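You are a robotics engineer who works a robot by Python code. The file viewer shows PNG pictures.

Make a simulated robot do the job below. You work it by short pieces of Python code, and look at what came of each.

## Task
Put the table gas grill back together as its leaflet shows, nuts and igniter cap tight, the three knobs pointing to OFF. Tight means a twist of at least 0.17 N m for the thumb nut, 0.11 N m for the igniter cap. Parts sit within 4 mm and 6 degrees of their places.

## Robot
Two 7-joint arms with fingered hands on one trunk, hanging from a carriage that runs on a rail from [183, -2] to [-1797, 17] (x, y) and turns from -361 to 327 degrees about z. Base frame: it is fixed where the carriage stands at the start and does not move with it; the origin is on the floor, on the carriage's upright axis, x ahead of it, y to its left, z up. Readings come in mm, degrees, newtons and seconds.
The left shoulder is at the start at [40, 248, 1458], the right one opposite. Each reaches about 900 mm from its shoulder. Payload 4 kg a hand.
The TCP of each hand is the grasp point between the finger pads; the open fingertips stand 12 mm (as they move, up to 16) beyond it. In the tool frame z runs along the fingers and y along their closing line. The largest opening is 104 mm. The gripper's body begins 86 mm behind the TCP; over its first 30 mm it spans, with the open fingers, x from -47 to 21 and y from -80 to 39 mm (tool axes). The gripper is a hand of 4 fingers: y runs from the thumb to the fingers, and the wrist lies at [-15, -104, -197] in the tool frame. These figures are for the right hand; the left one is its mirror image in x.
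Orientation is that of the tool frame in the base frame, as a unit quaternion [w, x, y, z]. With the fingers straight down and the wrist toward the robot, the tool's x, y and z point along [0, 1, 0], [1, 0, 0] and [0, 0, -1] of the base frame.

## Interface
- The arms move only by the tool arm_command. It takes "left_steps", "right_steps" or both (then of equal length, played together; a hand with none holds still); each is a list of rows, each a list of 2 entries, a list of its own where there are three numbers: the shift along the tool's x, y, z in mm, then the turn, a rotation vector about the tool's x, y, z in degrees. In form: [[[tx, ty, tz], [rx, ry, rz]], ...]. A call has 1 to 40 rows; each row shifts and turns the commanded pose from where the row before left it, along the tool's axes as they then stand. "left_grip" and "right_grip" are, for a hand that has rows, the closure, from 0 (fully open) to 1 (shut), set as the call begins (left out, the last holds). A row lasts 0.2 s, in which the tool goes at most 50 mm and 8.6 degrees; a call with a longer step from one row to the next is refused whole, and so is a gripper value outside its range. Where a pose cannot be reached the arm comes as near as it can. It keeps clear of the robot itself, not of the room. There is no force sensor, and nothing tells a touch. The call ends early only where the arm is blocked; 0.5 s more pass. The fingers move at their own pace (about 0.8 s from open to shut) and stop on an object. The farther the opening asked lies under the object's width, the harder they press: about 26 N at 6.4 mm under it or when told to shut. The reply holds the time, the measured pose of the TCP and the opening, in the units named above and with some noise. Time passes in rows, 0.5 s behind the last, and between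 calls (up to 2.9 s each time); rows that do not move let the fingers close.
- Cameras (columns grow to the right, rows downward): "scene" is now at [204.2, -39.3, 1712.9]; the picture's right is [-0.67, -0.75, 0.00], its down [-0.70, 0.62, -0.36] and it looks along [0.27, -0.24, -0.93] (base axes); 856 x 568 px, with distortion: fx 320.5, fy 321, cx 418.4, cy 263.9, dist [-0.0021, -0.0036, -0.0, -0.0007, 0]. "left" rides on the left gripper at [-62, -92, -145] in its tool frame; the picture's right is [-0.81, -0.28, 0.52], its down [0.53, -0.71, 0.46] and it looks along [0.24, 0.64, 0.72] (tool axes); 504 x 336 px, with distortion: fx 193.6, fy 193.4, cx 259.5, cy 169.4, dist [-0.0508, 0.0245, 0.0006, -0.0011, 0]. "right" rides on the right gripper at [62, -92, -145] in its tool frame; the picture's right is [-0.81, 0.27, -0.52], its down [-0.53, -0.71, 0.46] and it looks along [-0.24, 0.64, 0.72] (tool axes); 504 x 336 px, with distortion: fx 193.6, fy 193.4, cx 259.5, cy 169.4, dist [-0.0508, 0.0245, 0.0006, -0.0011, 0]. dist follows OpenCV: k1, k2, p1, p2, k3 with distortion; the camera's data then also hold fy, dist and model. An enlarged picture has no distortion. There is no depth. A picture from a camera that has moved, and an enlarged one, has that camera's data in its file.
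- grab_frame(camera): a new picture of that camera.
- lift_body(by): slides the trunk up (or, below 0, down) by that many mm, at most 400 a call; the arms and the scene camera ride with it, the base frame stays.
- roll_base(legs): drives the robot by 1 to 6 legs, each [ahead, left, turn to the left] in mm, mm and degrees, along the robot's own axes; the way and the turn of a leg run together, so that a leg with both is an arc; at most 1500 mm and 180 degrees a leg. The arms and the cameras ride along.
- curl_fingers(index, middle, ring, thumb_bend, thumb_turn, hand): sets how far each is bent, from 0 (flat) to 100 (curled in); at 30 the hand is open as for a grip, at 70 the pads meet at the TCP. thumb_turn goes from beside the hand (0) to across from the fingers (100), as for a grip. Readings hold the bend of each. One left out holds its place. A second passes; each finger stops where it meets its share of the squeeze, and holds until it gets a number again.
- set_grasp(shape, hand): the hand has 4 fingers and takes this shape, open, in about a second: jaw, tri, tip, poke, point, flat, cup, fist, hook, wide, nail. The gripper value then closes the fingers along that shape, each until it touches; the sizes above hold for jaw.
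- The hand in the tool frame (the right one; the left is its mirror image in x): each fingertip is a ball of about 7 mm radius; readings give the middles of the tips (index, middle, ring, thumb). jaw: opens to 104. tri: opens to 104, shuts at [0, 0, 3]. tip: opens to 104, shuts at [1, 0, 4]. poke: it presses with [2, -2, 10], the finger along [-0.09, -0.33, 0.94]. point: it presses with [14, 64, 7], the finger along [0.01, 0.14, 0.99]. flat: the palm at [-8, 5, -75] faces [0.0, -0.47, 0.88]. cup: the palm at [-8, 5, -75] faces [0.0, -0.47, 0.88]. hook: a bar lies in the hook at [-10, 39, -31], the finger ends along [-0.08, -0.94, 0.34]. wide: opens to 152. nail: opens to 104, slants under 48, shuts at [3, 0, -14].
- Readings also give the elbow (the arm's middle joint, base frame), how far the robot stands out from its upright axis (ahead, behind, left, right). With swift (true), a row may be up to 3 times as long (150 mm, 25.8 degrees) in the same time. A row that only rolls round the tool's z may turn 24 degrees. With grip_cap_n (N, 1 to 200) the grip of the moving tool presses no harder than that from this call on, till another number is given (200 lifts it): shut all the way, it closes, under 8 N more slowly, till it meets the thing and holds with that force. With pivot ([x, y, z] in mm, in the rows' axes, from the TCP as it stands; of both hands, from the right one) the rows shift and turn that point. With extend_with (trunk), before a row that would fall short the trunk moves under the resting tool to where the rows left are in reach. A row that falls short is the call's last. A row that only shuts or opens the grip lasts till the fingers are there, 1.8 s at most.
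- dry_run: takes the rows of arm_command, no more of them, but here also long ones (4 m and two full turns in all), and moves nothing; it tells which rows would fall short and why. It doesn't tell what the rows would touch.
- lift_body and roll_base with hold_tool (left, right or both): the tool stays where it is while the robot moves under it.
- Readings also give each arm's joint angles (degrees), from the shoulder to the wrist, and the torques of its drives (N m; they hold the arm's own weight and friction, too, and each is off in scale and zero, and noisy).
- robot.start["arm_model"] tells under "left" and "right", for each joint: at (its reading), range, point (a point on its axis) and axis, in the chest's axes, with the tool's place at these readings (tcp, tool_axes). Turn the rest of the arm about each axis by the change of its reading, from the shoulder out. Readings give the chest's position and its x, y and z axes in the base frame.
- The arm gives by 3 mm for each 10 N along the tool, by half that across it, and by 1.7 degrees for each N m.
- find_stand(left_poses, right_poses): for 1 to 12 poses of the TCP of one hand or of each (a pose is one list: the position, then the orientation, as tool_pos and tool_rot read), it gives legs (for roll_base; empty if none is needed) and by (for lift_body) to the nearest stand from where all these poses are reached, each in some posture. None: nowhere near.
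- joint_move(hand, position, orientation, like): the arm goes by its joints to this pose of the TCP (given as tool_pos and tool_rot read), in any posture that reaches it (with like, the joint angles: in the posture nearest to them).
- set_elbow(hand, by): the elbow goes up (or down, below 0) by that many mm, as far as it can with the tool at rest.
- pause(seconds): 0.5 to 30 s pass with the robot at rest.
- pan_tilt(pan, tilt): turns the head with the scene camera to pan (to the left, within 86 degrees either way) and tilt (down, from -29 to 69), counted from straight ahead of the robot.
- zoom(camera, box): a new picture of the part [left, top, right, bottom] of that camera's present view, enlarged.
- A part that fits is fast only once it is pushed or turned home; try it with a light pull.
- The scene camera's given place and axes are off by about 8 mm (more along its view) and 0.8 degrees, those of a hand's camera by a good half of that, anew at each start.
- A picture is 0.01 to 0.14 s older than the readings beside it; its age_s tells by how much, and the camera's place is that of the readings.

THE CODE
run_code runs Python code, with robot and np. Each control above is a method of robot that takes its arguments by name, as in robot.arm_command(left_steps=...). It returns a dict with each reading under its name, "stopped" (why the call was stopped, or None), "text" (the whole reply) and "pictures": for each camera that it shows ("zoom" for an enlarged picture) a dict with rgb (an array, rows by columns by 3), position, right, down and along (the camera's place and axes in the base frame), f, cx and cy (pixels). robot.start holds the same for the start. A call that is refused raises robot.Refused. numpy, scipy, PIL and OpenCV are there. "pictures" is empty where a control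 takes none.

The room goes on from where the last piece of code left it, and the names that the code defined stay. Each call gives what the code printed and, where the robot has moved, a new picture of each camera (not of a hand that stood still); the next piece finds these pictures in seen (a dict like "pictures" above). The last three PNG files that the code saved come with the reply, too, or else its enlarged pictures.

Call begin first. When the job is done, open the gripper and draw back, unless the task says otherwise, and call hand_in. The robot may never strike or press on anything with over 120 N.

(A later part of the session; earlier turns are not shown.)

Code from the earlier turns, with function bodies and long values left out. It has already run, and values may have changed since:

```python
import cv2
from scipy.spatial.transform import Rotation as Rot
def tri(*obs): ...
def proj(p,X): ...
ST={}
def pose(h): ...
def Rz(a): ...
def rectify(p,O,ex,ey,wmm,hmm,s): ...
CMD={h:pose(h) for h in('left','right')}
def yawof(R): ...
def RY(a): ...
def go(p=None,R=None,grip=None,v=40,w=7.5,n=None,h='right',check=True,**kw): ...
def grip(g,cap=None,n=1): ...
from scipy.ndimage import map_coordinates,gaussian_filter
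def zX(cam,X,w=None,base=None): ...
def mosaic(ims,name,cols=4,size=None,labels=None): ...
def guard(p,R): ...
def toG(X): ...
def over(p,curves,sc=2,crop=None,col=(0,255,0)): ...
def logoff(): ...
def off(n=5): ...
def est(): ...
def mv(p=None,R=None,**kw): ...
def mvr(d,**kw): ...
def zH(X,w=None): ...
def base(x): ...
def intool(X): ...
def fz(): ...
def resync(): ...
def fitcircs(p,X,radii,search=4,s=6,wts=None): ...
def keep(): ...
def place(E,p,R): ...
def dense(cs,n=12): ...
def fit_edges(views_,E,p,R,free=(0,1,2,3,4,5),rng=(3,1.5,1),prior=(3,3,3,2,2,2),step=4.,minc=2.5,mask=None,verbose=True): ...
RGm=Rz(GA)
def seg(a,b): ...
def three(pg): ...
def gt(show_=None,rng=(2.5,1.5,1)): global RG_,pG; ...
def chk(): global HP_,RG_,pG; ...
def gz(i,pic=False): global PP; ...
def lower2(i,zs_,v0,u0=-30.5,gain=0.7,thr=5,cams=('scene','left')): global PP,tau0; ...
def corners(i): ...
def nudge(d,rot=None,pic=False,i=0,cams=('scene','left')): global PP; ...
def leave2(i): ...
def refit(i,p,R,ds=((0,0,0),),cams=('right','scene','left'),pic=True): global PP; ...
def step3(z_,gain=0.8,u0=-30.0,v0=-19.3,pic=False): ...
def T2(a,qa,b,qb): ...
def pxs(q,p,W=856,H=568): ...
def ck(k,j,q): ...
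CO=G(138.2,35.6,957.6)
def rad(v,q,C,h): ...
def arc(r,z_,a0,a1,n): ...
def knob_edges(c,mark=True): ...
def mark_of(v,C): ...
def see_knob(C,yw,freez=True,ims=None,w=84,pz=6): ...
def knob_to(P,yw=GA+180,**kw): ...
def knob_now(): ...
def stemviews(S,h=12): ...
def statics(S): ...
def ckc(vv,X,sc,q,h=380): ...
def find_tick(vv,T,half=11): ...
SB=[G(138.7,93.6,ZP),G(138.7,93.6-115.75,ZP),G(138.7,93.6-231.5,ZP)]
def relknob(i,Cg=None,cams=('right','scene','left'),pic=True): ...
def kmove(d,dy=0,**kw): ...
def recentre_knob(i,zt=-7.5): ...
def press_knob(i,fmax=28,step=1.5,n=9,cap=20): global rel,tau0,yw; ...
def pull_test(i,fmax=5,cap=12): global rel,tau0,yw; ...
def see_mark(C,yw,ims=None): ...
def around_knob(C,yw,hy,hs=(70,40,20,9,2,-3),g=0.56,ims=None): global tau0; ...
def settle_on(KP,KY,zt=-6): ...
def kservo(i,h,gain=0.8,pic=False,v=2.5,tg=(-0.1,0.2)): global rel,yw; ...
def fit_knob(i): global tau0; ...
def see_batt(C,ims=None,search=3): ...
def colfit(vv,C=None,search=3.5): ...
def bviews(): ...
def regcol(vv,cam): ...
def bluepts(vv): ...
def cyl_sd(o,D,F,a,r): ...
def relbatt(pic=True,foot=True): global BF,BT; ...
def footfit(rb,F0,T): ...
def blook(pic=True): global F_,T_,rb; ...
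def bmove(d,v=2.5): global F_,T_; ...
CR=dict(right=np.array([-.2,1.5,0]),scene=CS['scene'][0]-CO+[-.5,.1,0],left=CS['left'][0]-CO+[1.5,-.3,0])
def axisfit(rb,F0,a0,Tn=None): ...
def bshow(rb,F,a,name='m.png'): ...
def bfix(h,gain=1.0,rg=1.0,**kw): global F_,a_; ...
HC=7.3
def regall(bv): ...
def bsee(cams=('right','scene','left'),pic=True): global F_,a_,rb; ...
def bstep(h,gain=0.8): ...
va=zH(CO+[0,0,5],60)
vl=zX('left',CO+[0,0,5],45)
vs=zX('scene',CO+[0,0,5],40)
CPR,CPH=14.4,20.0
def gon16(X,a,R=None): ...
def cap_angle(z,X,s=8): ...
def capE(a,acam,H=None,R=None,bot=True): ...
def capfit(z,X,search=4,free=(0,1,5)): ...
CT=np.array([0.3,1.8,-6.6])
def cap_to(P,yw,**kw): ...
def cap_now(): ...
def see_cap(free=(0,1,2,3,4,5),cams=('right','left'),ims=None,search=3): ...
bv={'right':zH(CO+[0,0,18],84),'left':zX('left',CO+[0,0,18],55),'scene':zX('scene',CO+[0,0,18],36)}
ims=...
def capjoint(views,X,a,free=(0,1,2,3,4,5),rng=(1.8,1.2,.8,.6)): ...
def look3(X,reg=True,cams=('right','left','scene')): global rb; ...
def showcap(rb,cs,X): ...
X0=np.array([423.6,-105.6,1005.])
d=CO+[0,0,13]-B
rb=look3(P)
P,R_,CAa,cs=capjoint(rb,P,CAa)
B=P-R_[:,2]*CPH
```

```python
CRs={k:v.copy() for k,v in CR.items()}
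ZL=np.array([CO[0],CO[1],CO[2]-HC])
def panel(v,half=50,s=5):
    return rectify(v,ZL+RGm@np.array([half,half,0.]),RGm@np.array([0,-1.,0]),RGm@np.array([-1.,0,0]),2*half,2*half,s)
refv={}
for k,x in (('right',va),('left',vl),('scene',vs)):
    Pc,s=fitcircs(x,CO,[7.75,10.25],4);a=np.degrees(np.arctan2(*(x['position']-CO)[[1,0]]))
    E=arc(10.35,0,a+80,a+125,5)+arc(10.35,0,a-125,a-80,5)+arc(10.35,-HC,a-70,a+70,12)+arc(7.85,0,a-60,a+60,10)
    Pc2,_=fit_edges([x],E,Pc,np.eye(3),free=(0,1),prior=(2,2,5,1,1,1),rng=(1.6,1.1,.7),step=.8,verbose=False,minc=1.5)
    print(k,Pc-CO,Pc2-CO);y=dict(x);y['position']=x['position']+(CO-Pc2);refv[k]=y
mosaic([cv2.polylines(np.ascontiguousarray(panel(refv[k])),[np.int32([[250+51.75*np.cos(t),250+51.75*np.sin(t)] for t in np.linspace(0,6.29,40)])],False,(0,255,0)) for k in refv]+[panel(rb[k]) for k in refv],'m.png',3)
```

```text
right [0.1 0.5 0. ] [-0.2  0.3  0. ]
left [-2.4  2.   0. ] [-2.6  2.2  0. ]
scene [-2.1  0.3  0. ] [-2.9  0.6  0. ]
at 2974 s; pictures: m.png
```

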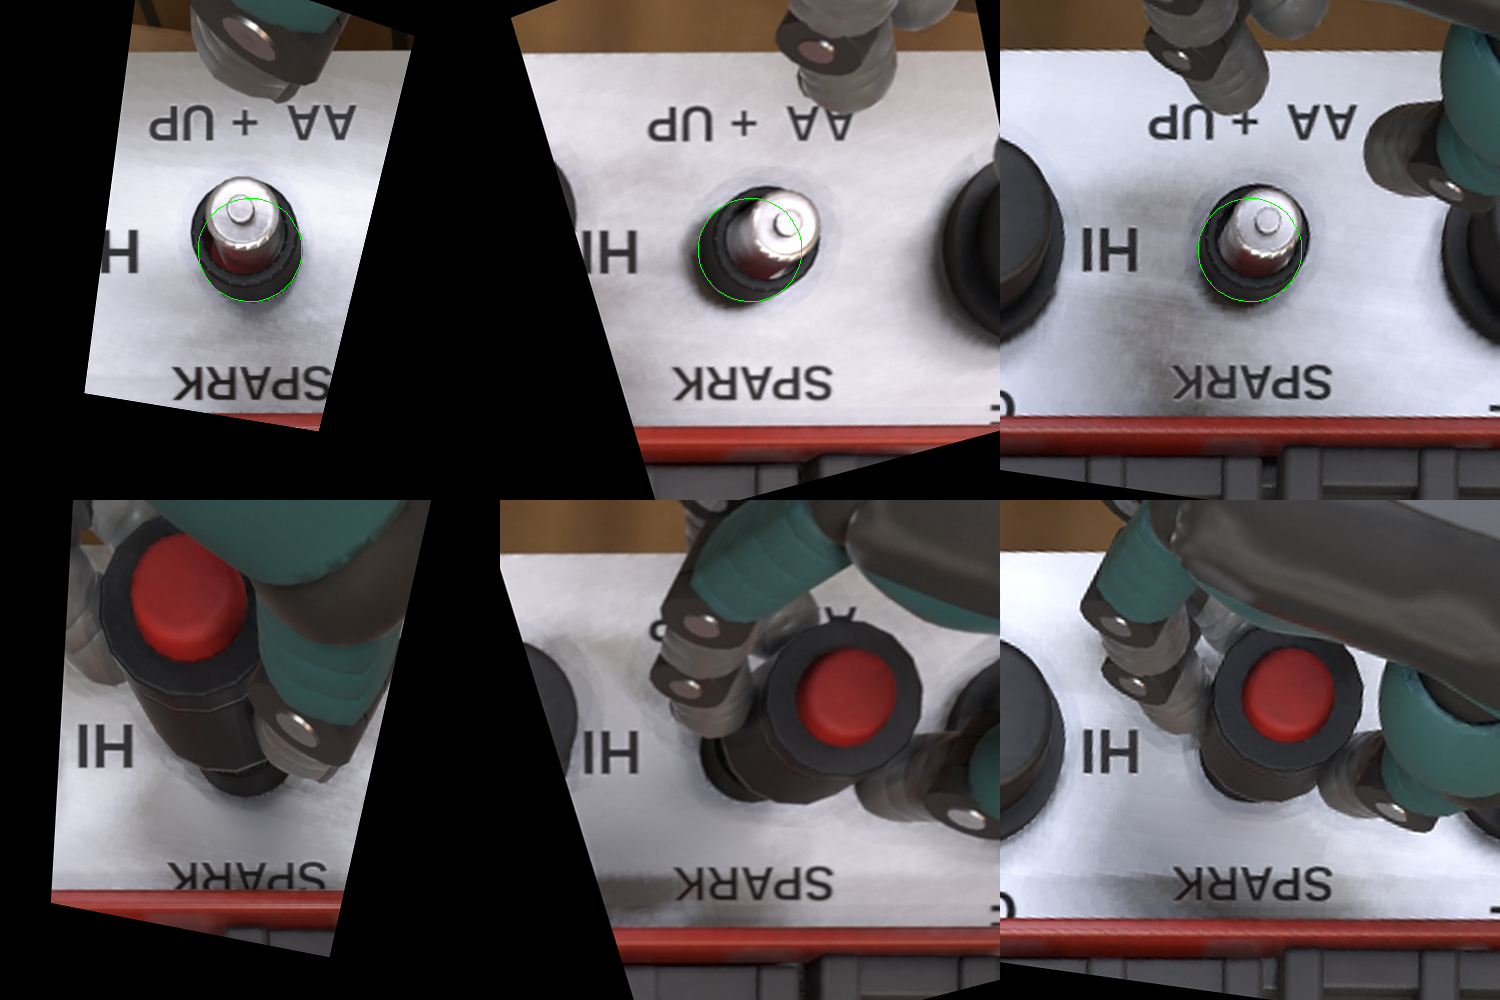

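```python
def hp(im):
    g=np.log(im.astype(np.float32).mean(-1)+20);return (gaussian_filter(g,1.0)-gaussian_filter(g,6)).astype(np.float32)
Rs=hp(panel(refv['scene']));Rl=hp(panel(refv['left']));Rr=hp(panel(refv['right']))
PAT=[(Rs,362,384,170,330),(Rs,362,404,170,250),(Rs,362,404,250,334),(Rs,224,276,96,142),(Rr,102,143,145,220),(Rr,102,143,285,358)]
def regtext(x,k):
    y=dict(x);y['position']=x['position']-CR[k];I=hp(panel(y));res=[]
    for Rf,r0,r1,c0,c1 in PAT:
        T=Rf[r0:r1,c0:c1];m=cv2.matchTemplate(I[r0-22:r1+22,c0-22:c1+22],T,cv2.TM_CCOEFF_NORMED);j,i=np.unravel_index(m.argmax(),m.shape)
        if m[j,i]>0.72 and 0<i<44 and 0<j<44:
            sp=lambda a,b,c:0.5*(a-c)/(a-2*b+c)
            res.append([(j+sp(*m[j-1:j+2,i])-22)/5,(i+sp(*m[j,i-1:i+2])-22)/5,m[j,i]])
    if not res: y['sh']=np.zeros(3);y['n']=0;y['E']=[];return y
    res=np.array(res);d=RGm@np.array([-res[:,0].mean(),-res[:,1].mean(),0]);CR[k]=CR[k]+d
    y['position']=x['position']-CR[k];y['sh']=d;y['n']=len(res);y['res']=res;y['E']=[];return y
def look3(X,cams=('right','left','scene')):
    M=(X-[0,0,10]+CO)/2
    return {k:regtext((zH(M+RGm@np.array([-5,3,0]),96) if k=='right' else zX(k,M,55 if k=='left' else 36)),k) for k in cams}
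def capsee(pic=True,cams=('right','left','scene'),free=(0,1,2,3,4,5)):
    global CP_,CAa,rb,CAx
    rb=look3(CP_,cams);CP_,R_,CAa,cs=capjoint(rb,CP_,CAa,free=free);B=CP_-R_[:,2]*CPH;CAx=R_[:,2]
    print('  top',np.round(RGm.T@(CP_-CO),1).tolist(),'bottom',np.round(RGm.T@(B-CO),1).tolist(),'axis',np.round(np.degrees(RGm.T@R_[:,2])[:2],1).tolist(),'a %.1f'%CAa,'reg',[(x['n'],np.round(x['sh'][:2],1).tolist()) for x in rb.values()],'op',ST['right_opening'])
    if pic: showcap(rb,cs,CP_)
    return B
CP_=P.copy()
for k in range(3): B=capsee()
print({k:x.get('res') for k,x in rb.items()})
```

```text
top [-1.6, -0.1, 32.8] bottom [-1.9, -0.1, 12.8] axis [0.8, 0.1] a 4.3 reg [(4, [0.5, 1.0]), (4, [-0.3, -0.2]), (4, [-0.3, -0.2])] op 19.1
  top [-1.6, -0.1, 32.8] bottom [-1.8, -0.1, 12.8] axis [0.7, 0.1] a 4.6 reg [(4, [-0.0, 0.0]), (4, [0.0, 0.0]), (4, [0.0, 0.0])] op 19.1
  top [-1.6, -0.1, 32.8] bottom [-1.8, -0.1, 12.8] axis [0.7, 0.1] a 5.0 reg [(4, [0.0, 0.0]), (4, [0.0, 0.0]), (4, [0.0, 0.0])] op 19.1
{'right': array([[ 0. , -0. ,  1. ],
       [ 0. ,  0. ,  0.9],
       [ 0. , -0. ,  0.9],
       [-0.1,  0.1,  1. ]]), 'left': array([[-0.1,  0. ,  1. ],
       [-0. ,  0. ,  1. ],
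       [-0.1,  0. ,  1. ],
       [ 0.2, -0.1,  1. ]]), 'scene': array([[ 0., -0.,  1.],
       [-0.,  0.,  1.],
       [-0., -0.,  1.],
       [ 0.,  0.,  1.]])}
at 2974 s; pictures: m.png
```

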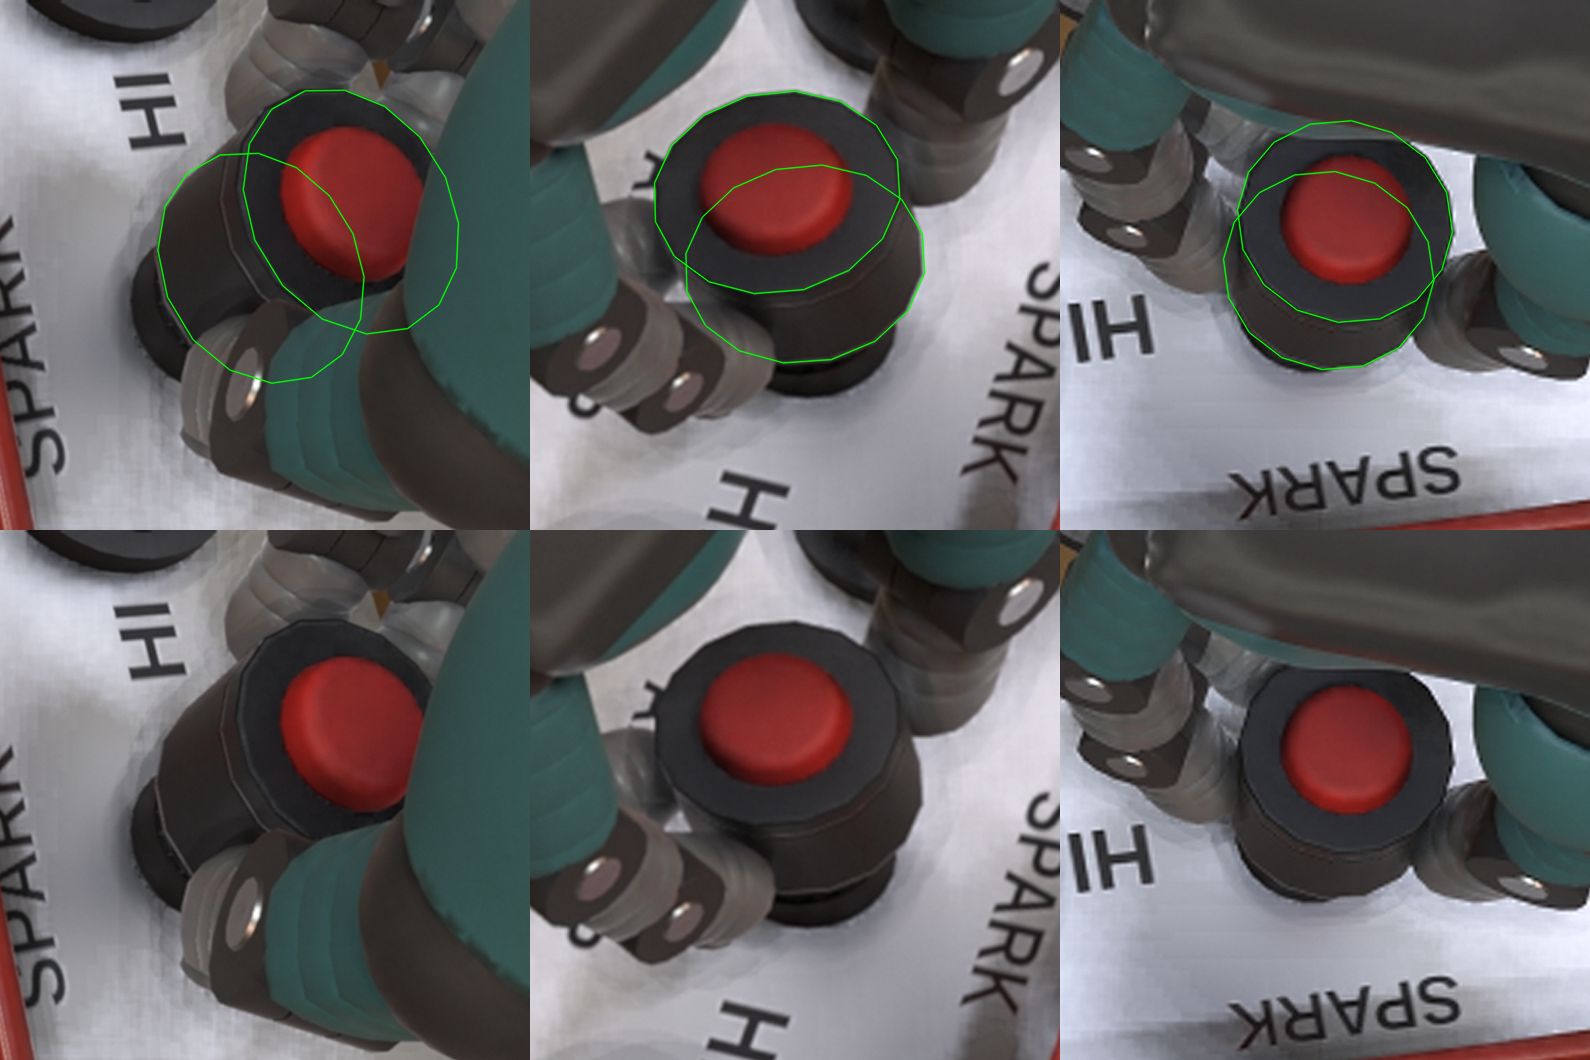

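```python
def cmove(d,dy=0,**kw):
    """shift the cap (grill axes) and turn the hand about the cap's axis"""
    global CP_,CAa
    pc,Rc=CMD['right'];K=pc+Rc@CT;D=Rz(dy);dd=RGm@np.array(d,float);p=K+dd+D@(pc-K);guard(p,D@Rc);go(p,D@Rc,**kw);CP_=CP_+dd;return logoff()
def cstep(h,gain=0.8):
    global B
    r_=RGm.T@(B-CO);cmove([-r_[0]*gain,-r_[1]*gain,h-r_[2]],v=2.5);f=RGm.T@fz();print('h',h,'f',f,end='');B=capsee(pic=False);return f
CT=np.array([1.0,1.6,-7.0])
tau0=np.array(ST['right_joint torques'])
cstep(8);tau0=np.array(ST['right_joint torques']);cstep(4.5);cstep(2.2);B=capsee()
```

```text
h 8 f [ 0.7  0.6 -1.4]  top [0.3, -0.2, 27.9] bottom [0.6, -0.7, 7.9] axis [-0.6, 1.5] a 5.4 reg [(4, [-0.9, 0.5]), (4, [0.1, 0.0]), (4, [0.0, 0.0])] op 19.1
h 4.5 f [-1.6 -1.7  3. ]  top [-0.4, 0.0, 24.2] bottom [-0.7, -0.4, 4.2] axis [0.7, 1.1] a 4.3 reg [(4, [0.3, -0.2]), (5, [-0.0, 0.0]), (4, [-0.0, -0.0])] op 19.1
h 2.2 f [-0.4  0.2  0.4]  top [0.5, 1.8, 22.8] bottom [0.9, 1.1, 2.8] axis [-0.9, 1.8] a 4.2 reg [(4, [-1.3, -2.0]), (4, [-0.0, 0.0]), (4, [0.0, -0.0])] op 19.1
  top [0.6, 1.7, 22.8] bottom [0.8, 1.1, 2.8] axis [-0.8, 1.8] a 4.5 reg [(4, [0.0, 0.0]), (4, [0.0, -0.0]), (4, [-0.0, 0.0])] op 19.1
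at 2976 s; pictures: scene, right, m.png
```

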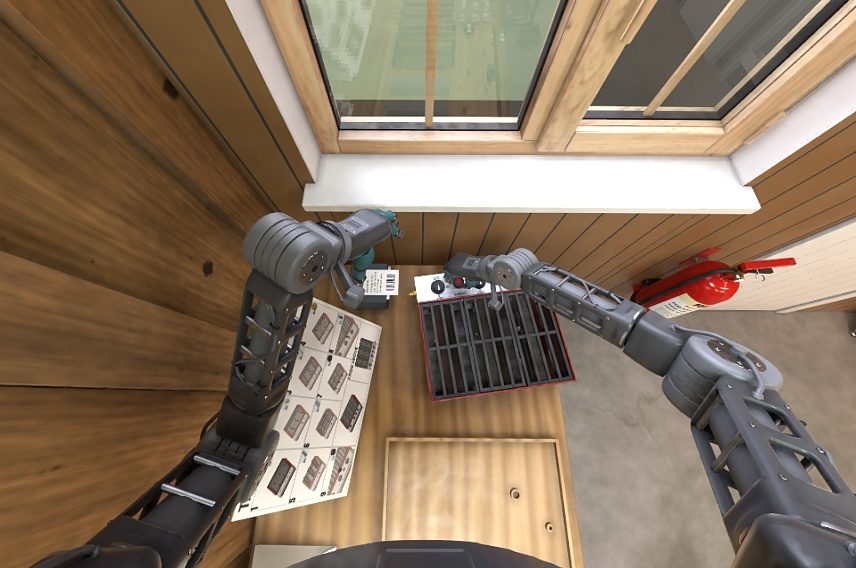

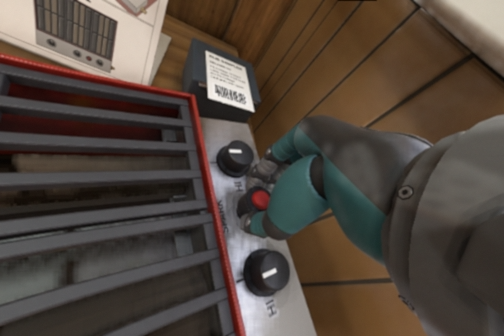

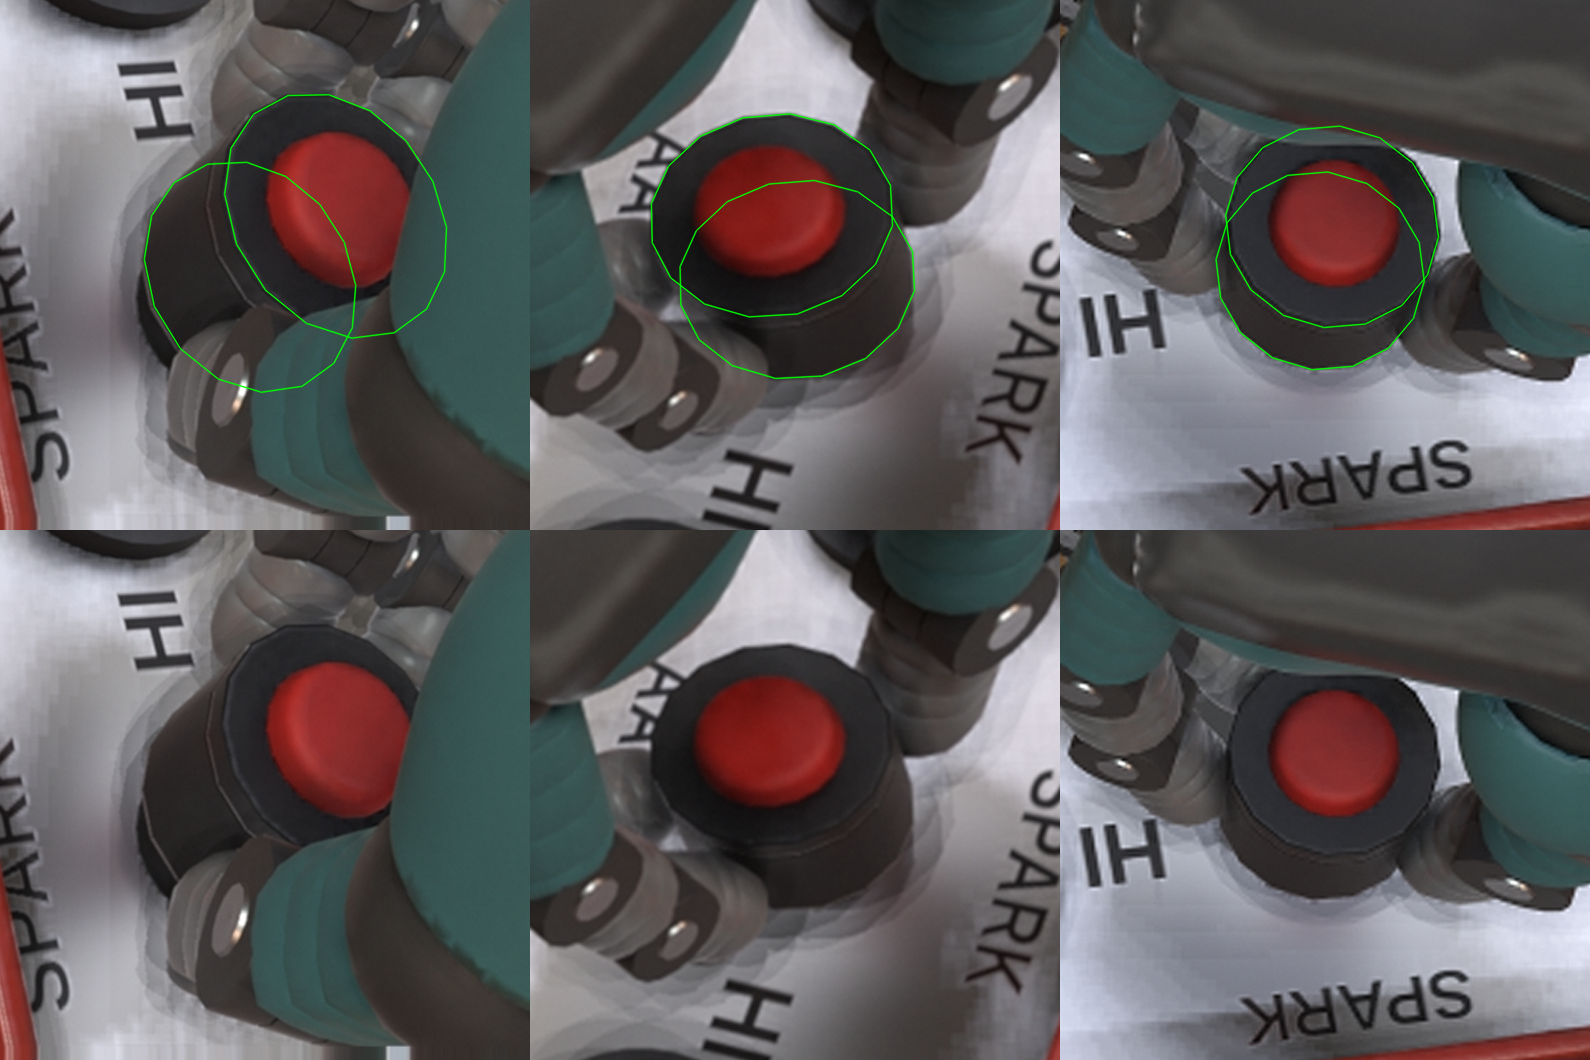

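```python
for h in (1.6,0.4,-0.9,-2.2,-3.5,-4.8):
    r_=RGm.T@(B-CO)
    cmove([-r_[0]*0.4,-r_[1]*0.4,-1.3],v=2.5);f=RGm.T@fz();print('f',f,'cmd z %.1f'%CMD['right'][0][2],end='');B=capsee(pic=False)
    if f[2]>5.5: break
B=capsee();print(ST['right_fingertips'],intool(CP_))
```

```text
f [-0.5 -0.7  1.5] cmd z 970.9  top [0.8, 0.9, 21.5] bottom [0.9, 0.3, 1.5] axis [-0.5, 1.7] a 3.6 reg [(4, [-0.8, 0.1]), (5, [0.0, 0.0]), (4, [0.0, 0.0])] op 19.1
f [ 0.2 -0.6  2. ] cmd z 969.6  top [2.3, 0.3, 20.6] bottom [1.0, 0.1, 0.6] axis [3.7, 0.5] a 5.5 reg [(4, [-0.6, 0.0]), (4, [-0.0, -0.1]), (4, [-0.1, -0.0])] op 18.6
f [ 0.2 -0.4  2.4] cmd z 968.3  top [2.3, 0.2, 20.2] bottom [0.9, 0.1, 0.2] axis [4.0, 0.1] a 5.7 reg [(4, [-0.3, -0.1]), (4, [-0.0, 0.0]), (4, [0.1, -0.0])] op 18.7
f [ 0.6 -0.5  1.2] cmd z 967.0  top [0.3, 0.1, 17.9] bottom [0.1, 0.1, -2.1] axis [0.5, -0.1] a 5.5 reg [(2, [1.6, 1.0]), (5, [-0.0, -0.1]), (4, [-0.0, 0.0])] op 19.8
f [-0.  -0.2  2.5] cmd z 965.7  top [0.3, 0.1, 17.8] bottom [0.2, 0.1, -2.2] axis [0.3, 0.1] a 4.7 reg [(2, [-0.4, -0.5]), (5, [0.1, 0.1]), (4, [-0.1, -0.0])] op 19.8
f [ 0.1 -0.9  5.3] cmd z 964.4  top [0.5, -0.1, 17.6] bottom [0.1, 0.2, -2.4] axis [1.2, -0.7] a 4.2 reg [(2, [-0.2, -0.4]), (5, [0.0, 0.0]), (4, [0.0, 0.0])] op 20.1
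  top [0.6, -0.1, 17.6] bottom [0.1, 0.1, -2.4] axis [1.3, -0.6] a 4.6 reg [(2, [-0.0, -0.0]), (5, [-0.0, -0.0]), (4, [0.0, 0.0])] op 20.1
[[8.8, 17.0, 4.6], [-9.1, 15.9, 3.5], [-25.1, -3.4, -66.2], [-0.3, -18.0, 3.3]] [-1.7  0.9 -9.5]
at 2979 s; pictures: scene, right, m.png
```

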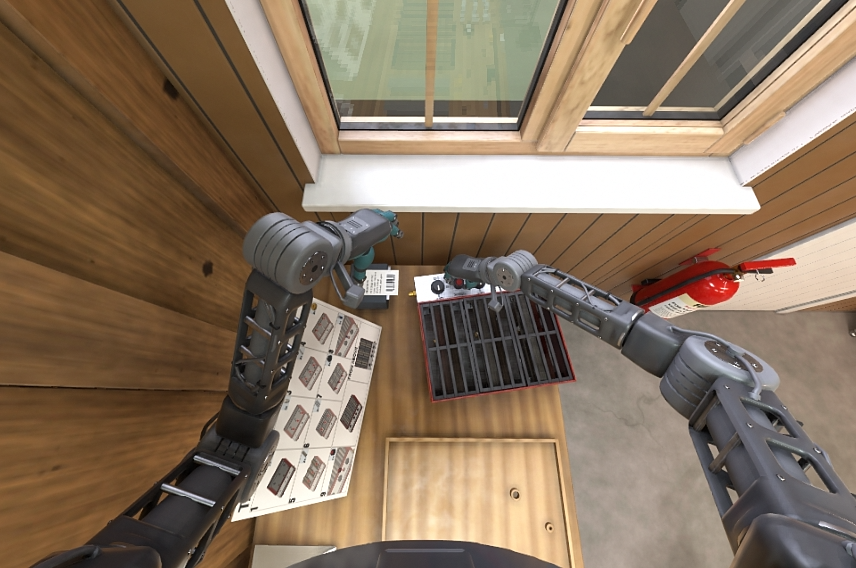

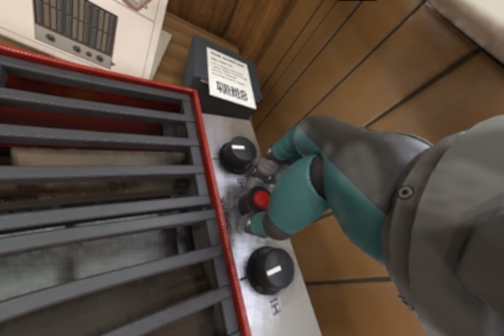

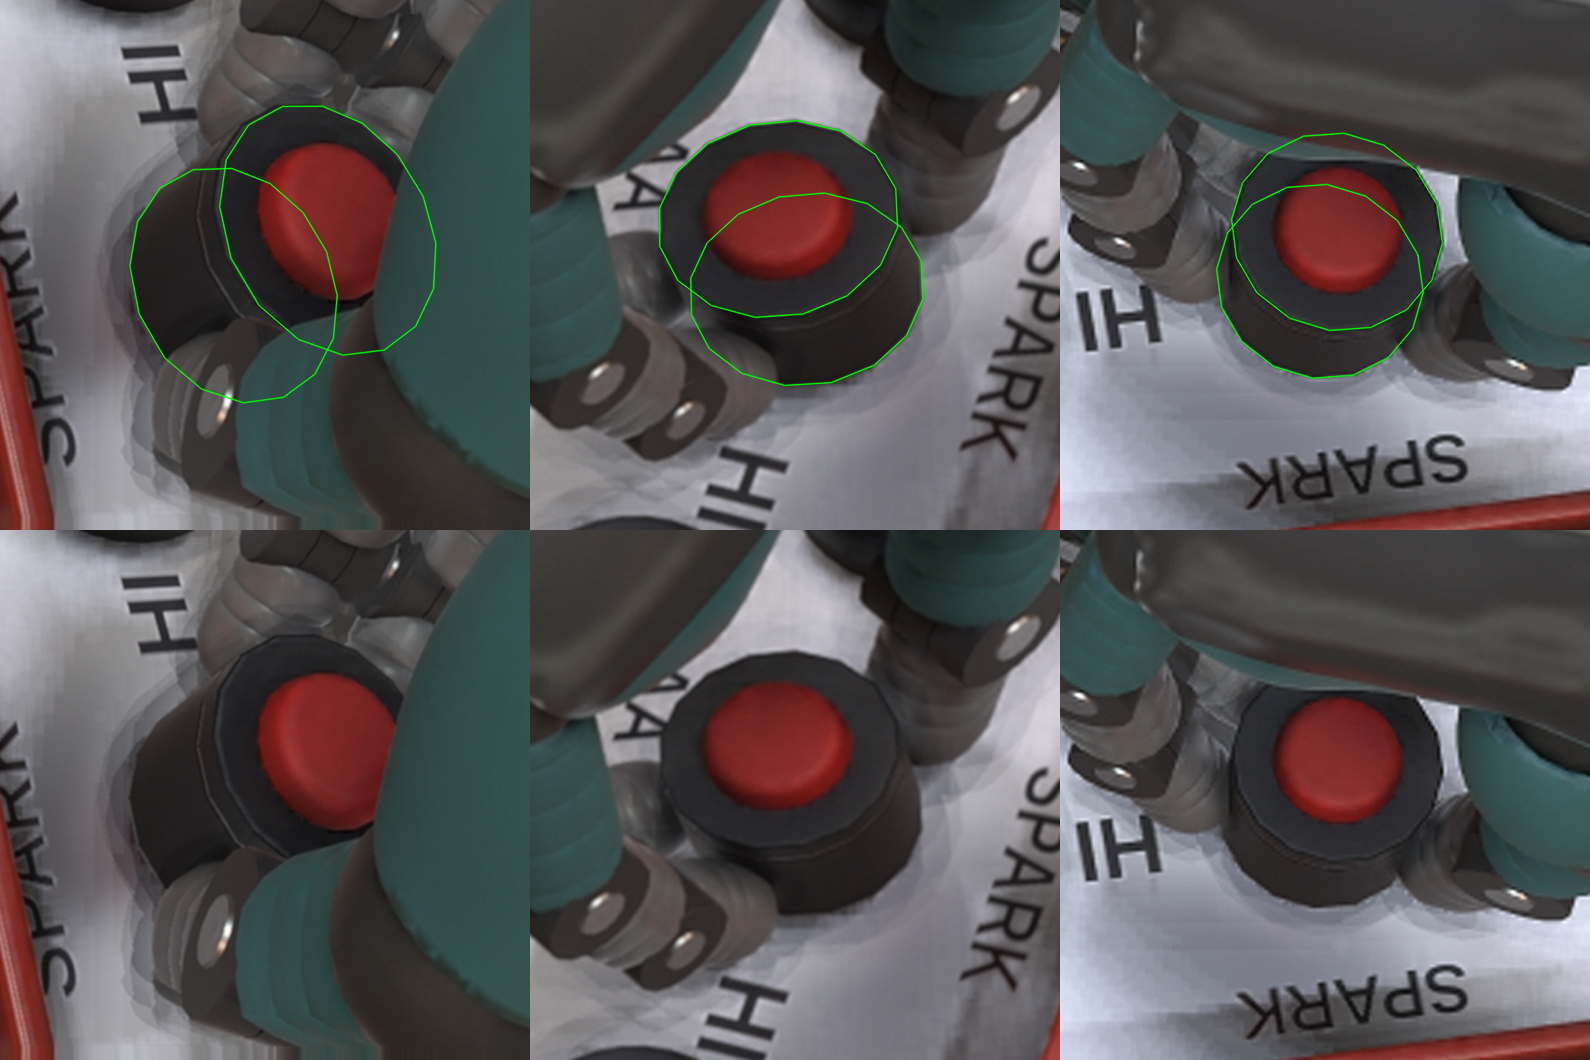

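```python
M=(CP_-[0,0,10]+CO)/2
def cropuv(k,xy): return proj(rb[k],M)+(np.array(xy)-265)/dict(right=1.6,scene=1.4,left=2.1)[k]
pe,Re=est();K0=CP_.copy()
for n,obs in dict(iDIP=[('left',(152,412)),('scene',(55,244))],tIP=[('left',(489,108)),('scene',(457,367)),('right',(224,405))]).items():
    X,r=tri(*[(rb[k],cropuv(k,xy)) for k,xy in obs]);print(n,Re.T@(X-K0),X,r)
xl=regtext(zX('left',CO+[0,0,25],100),'left');xs=regtext(zX('scene',CO+[0,0,25],70),'scene')
mosaic([cv2.resize(xl['rgb'],None,fx=1.69,fy=1.69,interpolation=cv2.INTER_CUBIC),xs['rgb']],'m.png',2)
print([np.round(toG(s)-toG(CO),1) for s in SB])
```

```text
iDIP [18.1 24.8 -3.9] [420.  -75.1 979.1] [0.1 0.1]
tIP [  8.6 -29.6  -8.4] [ 401.  -127.   983.6] [0.6 0.9 0.4]
[array([ 0.5, 58. , -8.6]), array([  0.5, -57.8,  -8.6]), array([   0.5, -173.5,   -8.6])]
at 2979 s; pictures: m.png
```

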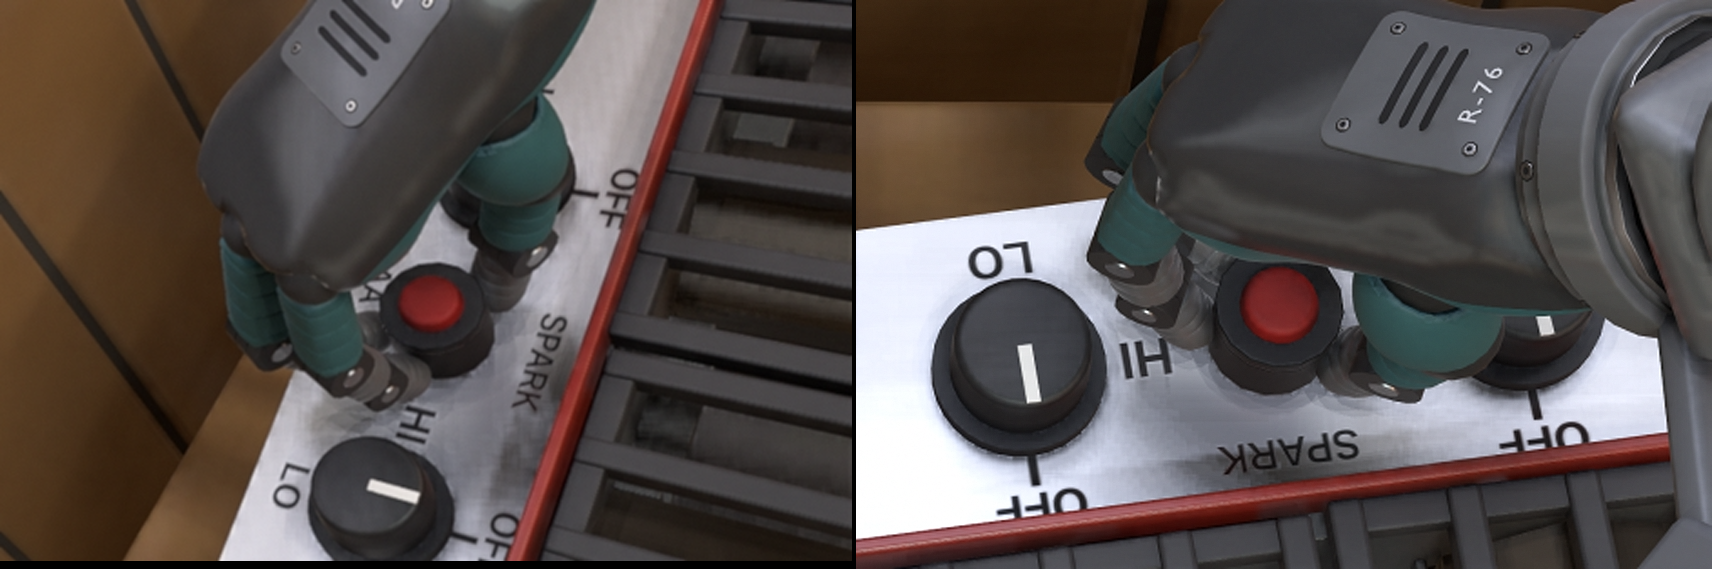

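```python
CT=np.array([0.0,1.2,-9.5]);CTURN=0.0
def capang(k='left'):
    """turn of the cap's 16-gon, from the fixed left camera and the hand camera"""
    out=[]
    for k in('left','right'):
        x=regtext(zH(CP_-[0,0,8],84) if k=='right' else zX(k,CP_-[0,0,8],50),k)
        P,R_,a2,a,q,cs=capfit(x,CP_,2.5);out.append((a2,a,q,P))
    return out
def wrap(d,lo): return (d-lo)%22.5+lo
a_prev=CAa
for k in range(3):
    cmove([0,0,0.2],-8,w=4);o=capang();f=RGm.T@fz()
    d=wrap(a_prev-o[0][0],-5);a_prev=o[0][0];CTURN+=d
    print('yaw %.0f'%yawof(CMD['right'][1]),'turn %.1f'%d,[np.round(x[:3],2).tolist() for x in o],'f',f,ST['right_opening'])
CAa=a_prev;B=capsee()
```

```text
yaw 52 turn 6.8 [[20.29, 20.6, 0.3], [19.82, 20.88, 0.18]] f [0.7 1.5 3.2] 19.8
yaw 44 turn 9.7 [[10.57, 11.2, 0.38], [10.01, 11.46, 0.16]] f [2.5 0.8 3.1] 20.5
yaw 36 turn 7.9 [[2.65, 2.52, 0.35], [0.76, 2.1, 0.12]] f [ 3.4 -0.3  4.3] 20.6
  top [0.4, 0.2, 17.5] bottom [0.4, 0.1, -2.5] axis [0.1, 0.4] a 1.7 reg [(2, [-0.0, 0.1]), (4, [0.3, -0.1]), (4, [0.0, -0.0])] op 20.6
at 2982 s; pictures: scene, right, m.png
```

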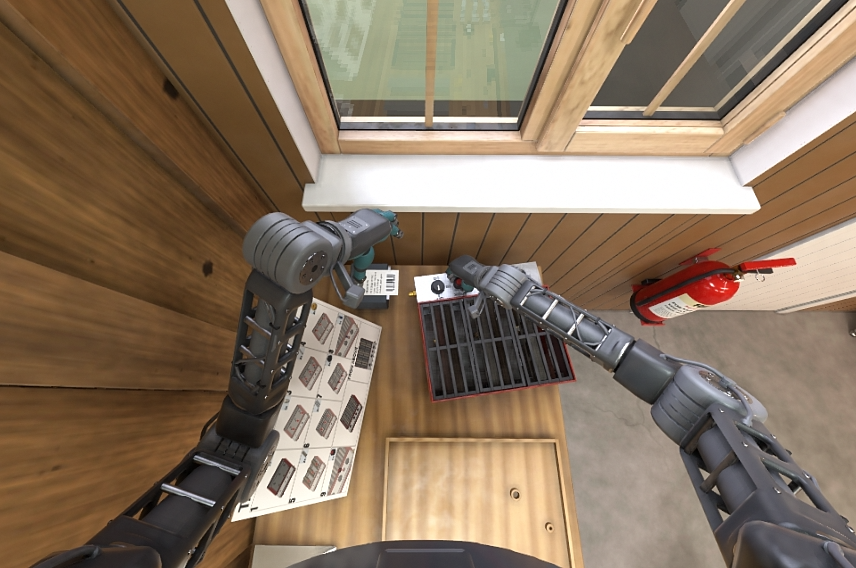

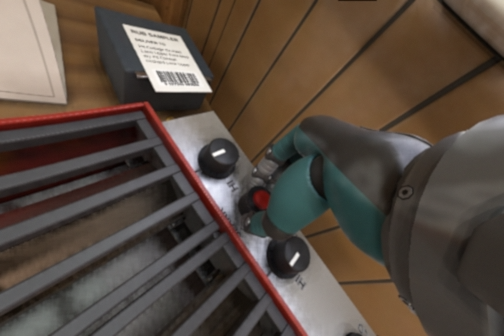

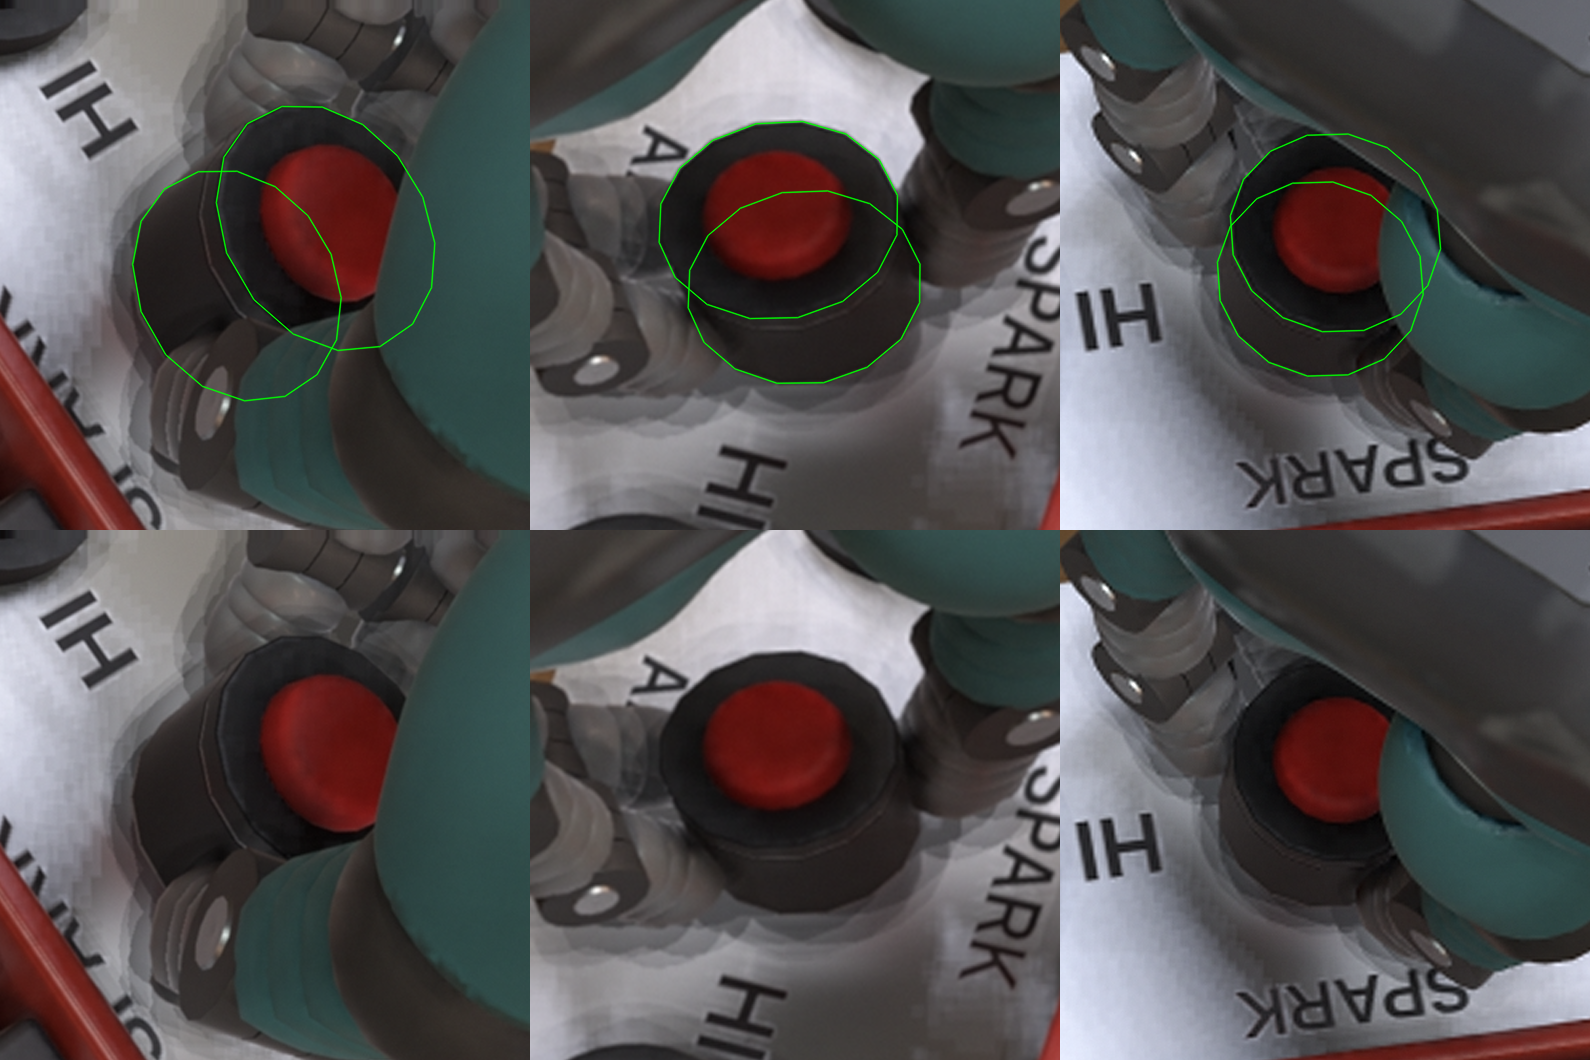

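```python
grip(0.73,n=2);cmove([0,0,5],0,v=3);grip(0.66,n=2);logoff();logoff()
print(off(),pose('right')[0],ST['right_fingertips'])
CAa0=CAa;B=capsee(pic=False)
resync();logoff();logoff();e0=off()[0].copy()
CXY=np.array([0.4,1.2,0.])
def cap_at(z,yaw,**kw):
    R=RY(yaw);p=np.array([CO[0],CO[1],z])-R@CXY;guard(p,R);go(p-e0,R,**kw);return logoff()-e0
def handlook(search=4.5):
    """where the hand camera sees the cap, from the collar's axis"""
    X=np.array([CO[0],CO[1],CZ]);x=zH(X-[0,0,8],84);P,R_,a2,a,q,cs=capfit(x,X,search)
    return P-X,a2,over(x,cs,1.0,(X-[0,0,8],160))
def leftlook(search=2.0):
    X=np.array([CO[0],CO[1],CZ]);x=regtext(zX('left',X-[0,0,8],50),'left');P,R_,a2,a,q,cs=capfit(x,X,search)
    v=X-x['position'];s=((P-X)[:2]@v[:2])/(v[:2]@v[:2]);dz=-s*v[2]
    return dz,a2,a,q,over(x,cs,1.4,(X-[0,0,8],160))
CZ=CP_[2];ims=[]
for yw in(36,50,65,80,94):
    e=cap_at(971,yw,w=5);keep();d,a,im=handlook();dz,a2,a1,q,im2=leftlook();ims+=[im,im2]
    print(yw,'rd',e,'seen',d[:2],'a %.1f'%a,'left dz %.2f a %.1f %.1f q %.2f'%(dz,a2,a1,q),ST['right_elbow'],ST['right_joint angles'])
mosaic(ims[0::2]+ims[1::2],'m.png',5)
```

```text
(array([-0.2,  0.1,  1.1]), array([-0., -0.,  0.])) [ 418.7 -106.9  971.2] [[7.9, 25.2, 3.5], [-7.5, 25.0, 4.5], [-24.9, -6.8, -55.0], [0.6, -25.0, 2.8]]
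  top [0.2, 0.3, 17.8] bottom [0.3, 0.1, -2.2] axis [-0.0, 0.4] a 1.7 reg [(1, [0.2, -0.8]), (5, [-0.2, 0.0]), (4, [-0.1, 0.1])] op 32.6
36 rd [-0.5  1.6  0.3] seen [-0.3 -0.1] a 2.2 left dz -0.17 a 2.4 2.2 q 0.38 [111.2, -399.7, 1312.6] [30.2, 32.5, -67.8, 80.4, 31.4, -33.2, 18.5]
50 rd [ 0.7  0.3 -0.3] seen [-1.   1.3] a 1.9 left dz -0.01 a 2.2 2.3 q 0.36 [139.6, -406.6, 1337.5] [38.7, 34.1, -78.1, 76.4, 55.6, -26.6, -6.1]
65 rd [0.3 0.7 1.1] seen [-1.9  0.6] a 3.5 left dz 0.09 a 2.0 2.7 q 0.31 [157.3, -397.6, 1351.4] [43.9, 32.7, -83.0, 70.7, 84.0, -28.3, -40.7]
80 rd [-0.2  1.   1. ] seen [-1.8  0.2] a 1.8 left dz 0.05 a 2.5 3.3 q 0.26 [166.2, -378.8, 1349.2] [43.5, 29.2, -78.4, 63.6, 96.7, -39.3, -67.6]
94 rd [0.4 1.3 0.3] seen [-2.4 -0.3] a 2.6 left dz -0.16 a 1.2 4.7 q 0.21 [175.7, -355.6, 1346.1] [44.7, 24.4, -75.9, 55.0, 101.4, -50.7, -85.7]
at 2990 s; pictures: scene, right, m.png
```

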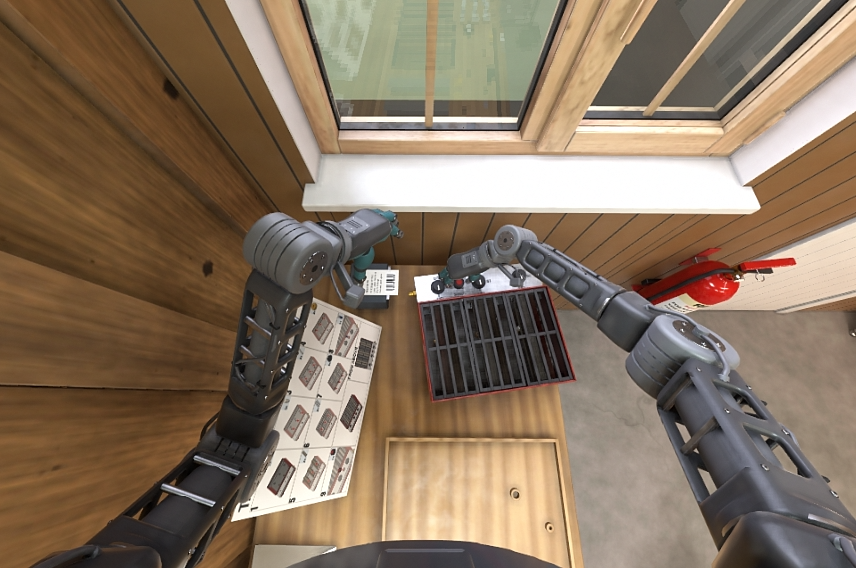

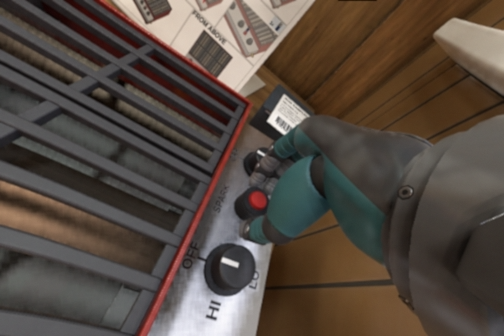

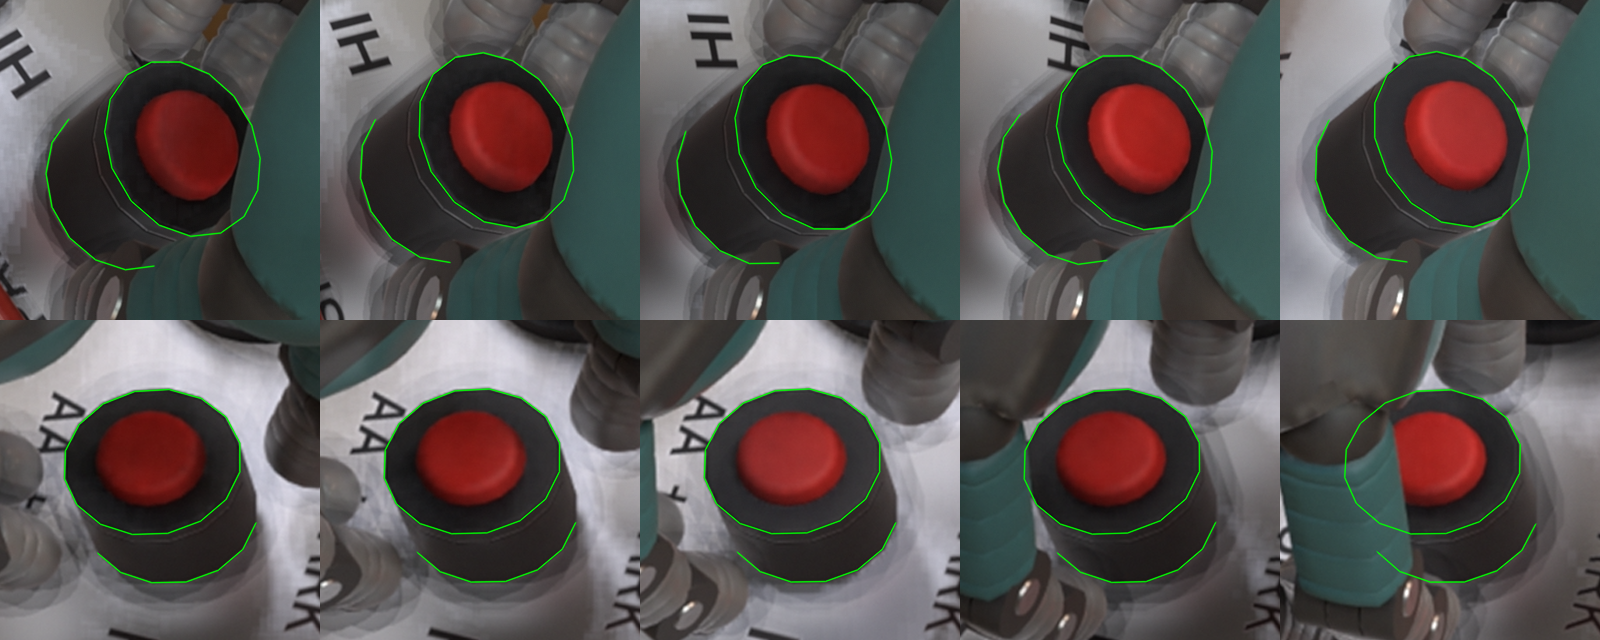

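```python
def cmean(As,w=None):
    z=np.sum(np.exp(1j*np.radians(np.array(As))*16)*(1 if w is None else np.array(w)));return (np.degrees(np.angle(z))/16)%22.5
def capa(ims=None):
    d,a,im=handlook();dz,a2,a1,q,im2=leftlook()
    if ims is not None: ims+=[im,im2]
    return cmean([a,a2,a1],[1,1.3,0.7]),d,dz
def cstroke(cap=10,y0=90,y1=34,n=6,press=0.7,ims=None,zrel=-5.5):
    global e0,CTURN,CZ
    z=max(CZ+zrel,968.3)
    ea=cap_at(z,y0,w=7);keep();a0,d0,_=capa()
    if np.linalg.norm(d0[:2])>1.5:
        e0=e0-0.6*d0;ea=cap_at(z,y0);keep();a0,d0,_=capa()
    out=[];grip(1.0,cap=cap,n=3);keep();a,_,_=capa();d=wrap(a0-a,-11.25);out.append(d);a0=a;st=(y0-y1)/n;ez=[]
    for k in range(1,n+1):
        e=cap_at(z-press,y0-st*k,w=5);keep();a,_,_=capa(ims if k==n else None);d=wrap(a0-a,st/2-11.25);a0=a;out.append(d);ez.append(e[2])
    op=ST['right_opening'];grip(0.66,n=3);eb=cap_at(z,y1);keep();a,d1,dz=capa();out.append(wrap(a0-a,-11.25));CZ+=dz
    CTURN+=sum(out);dr=(ea+eb)/2;corr=-0.5*(d0+d1)/2;corr[2]=0.4*dr[2];e0=e0+corr
    print('seen',d0[:2],d1[:2],'rdz %.1f'%dr[2],'turn',[int(round(o)) for o in out],'sum %.0f total %.0f'%(sum(out),CTURN),'top z %.2f'%CZ,'ez %.1f'%np.mean(ez),'op',op,'elbow %.0f'%ST['right_elbow'][2])
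    return sum(out)
e0=e0+np.array([1.5,-0.3,0.5]);ims=[]
for k in range(2): cstroke(ims=ims)
mosaic(ims,'m.png',4)
```

```text
seen [1.2 1.9] [2.3 1.4] rdz -1.3 turn [-2, 10, 10, 9, 9, 10, 11, 0] sum 55 total 79 top z 975.13 ez -0.8 op 21.8 elbow 1317
seen [-1.1 -0.9] [ 2.  -0.5] rdz -1.2 turn [4, 5, 10, 10, 12, 10, 8, 2] sum 59 total 139 top z 974.71 ez -0.5 op 21.3 elbow 1328
at 3009 s; pictures: scene, right, m.png
```

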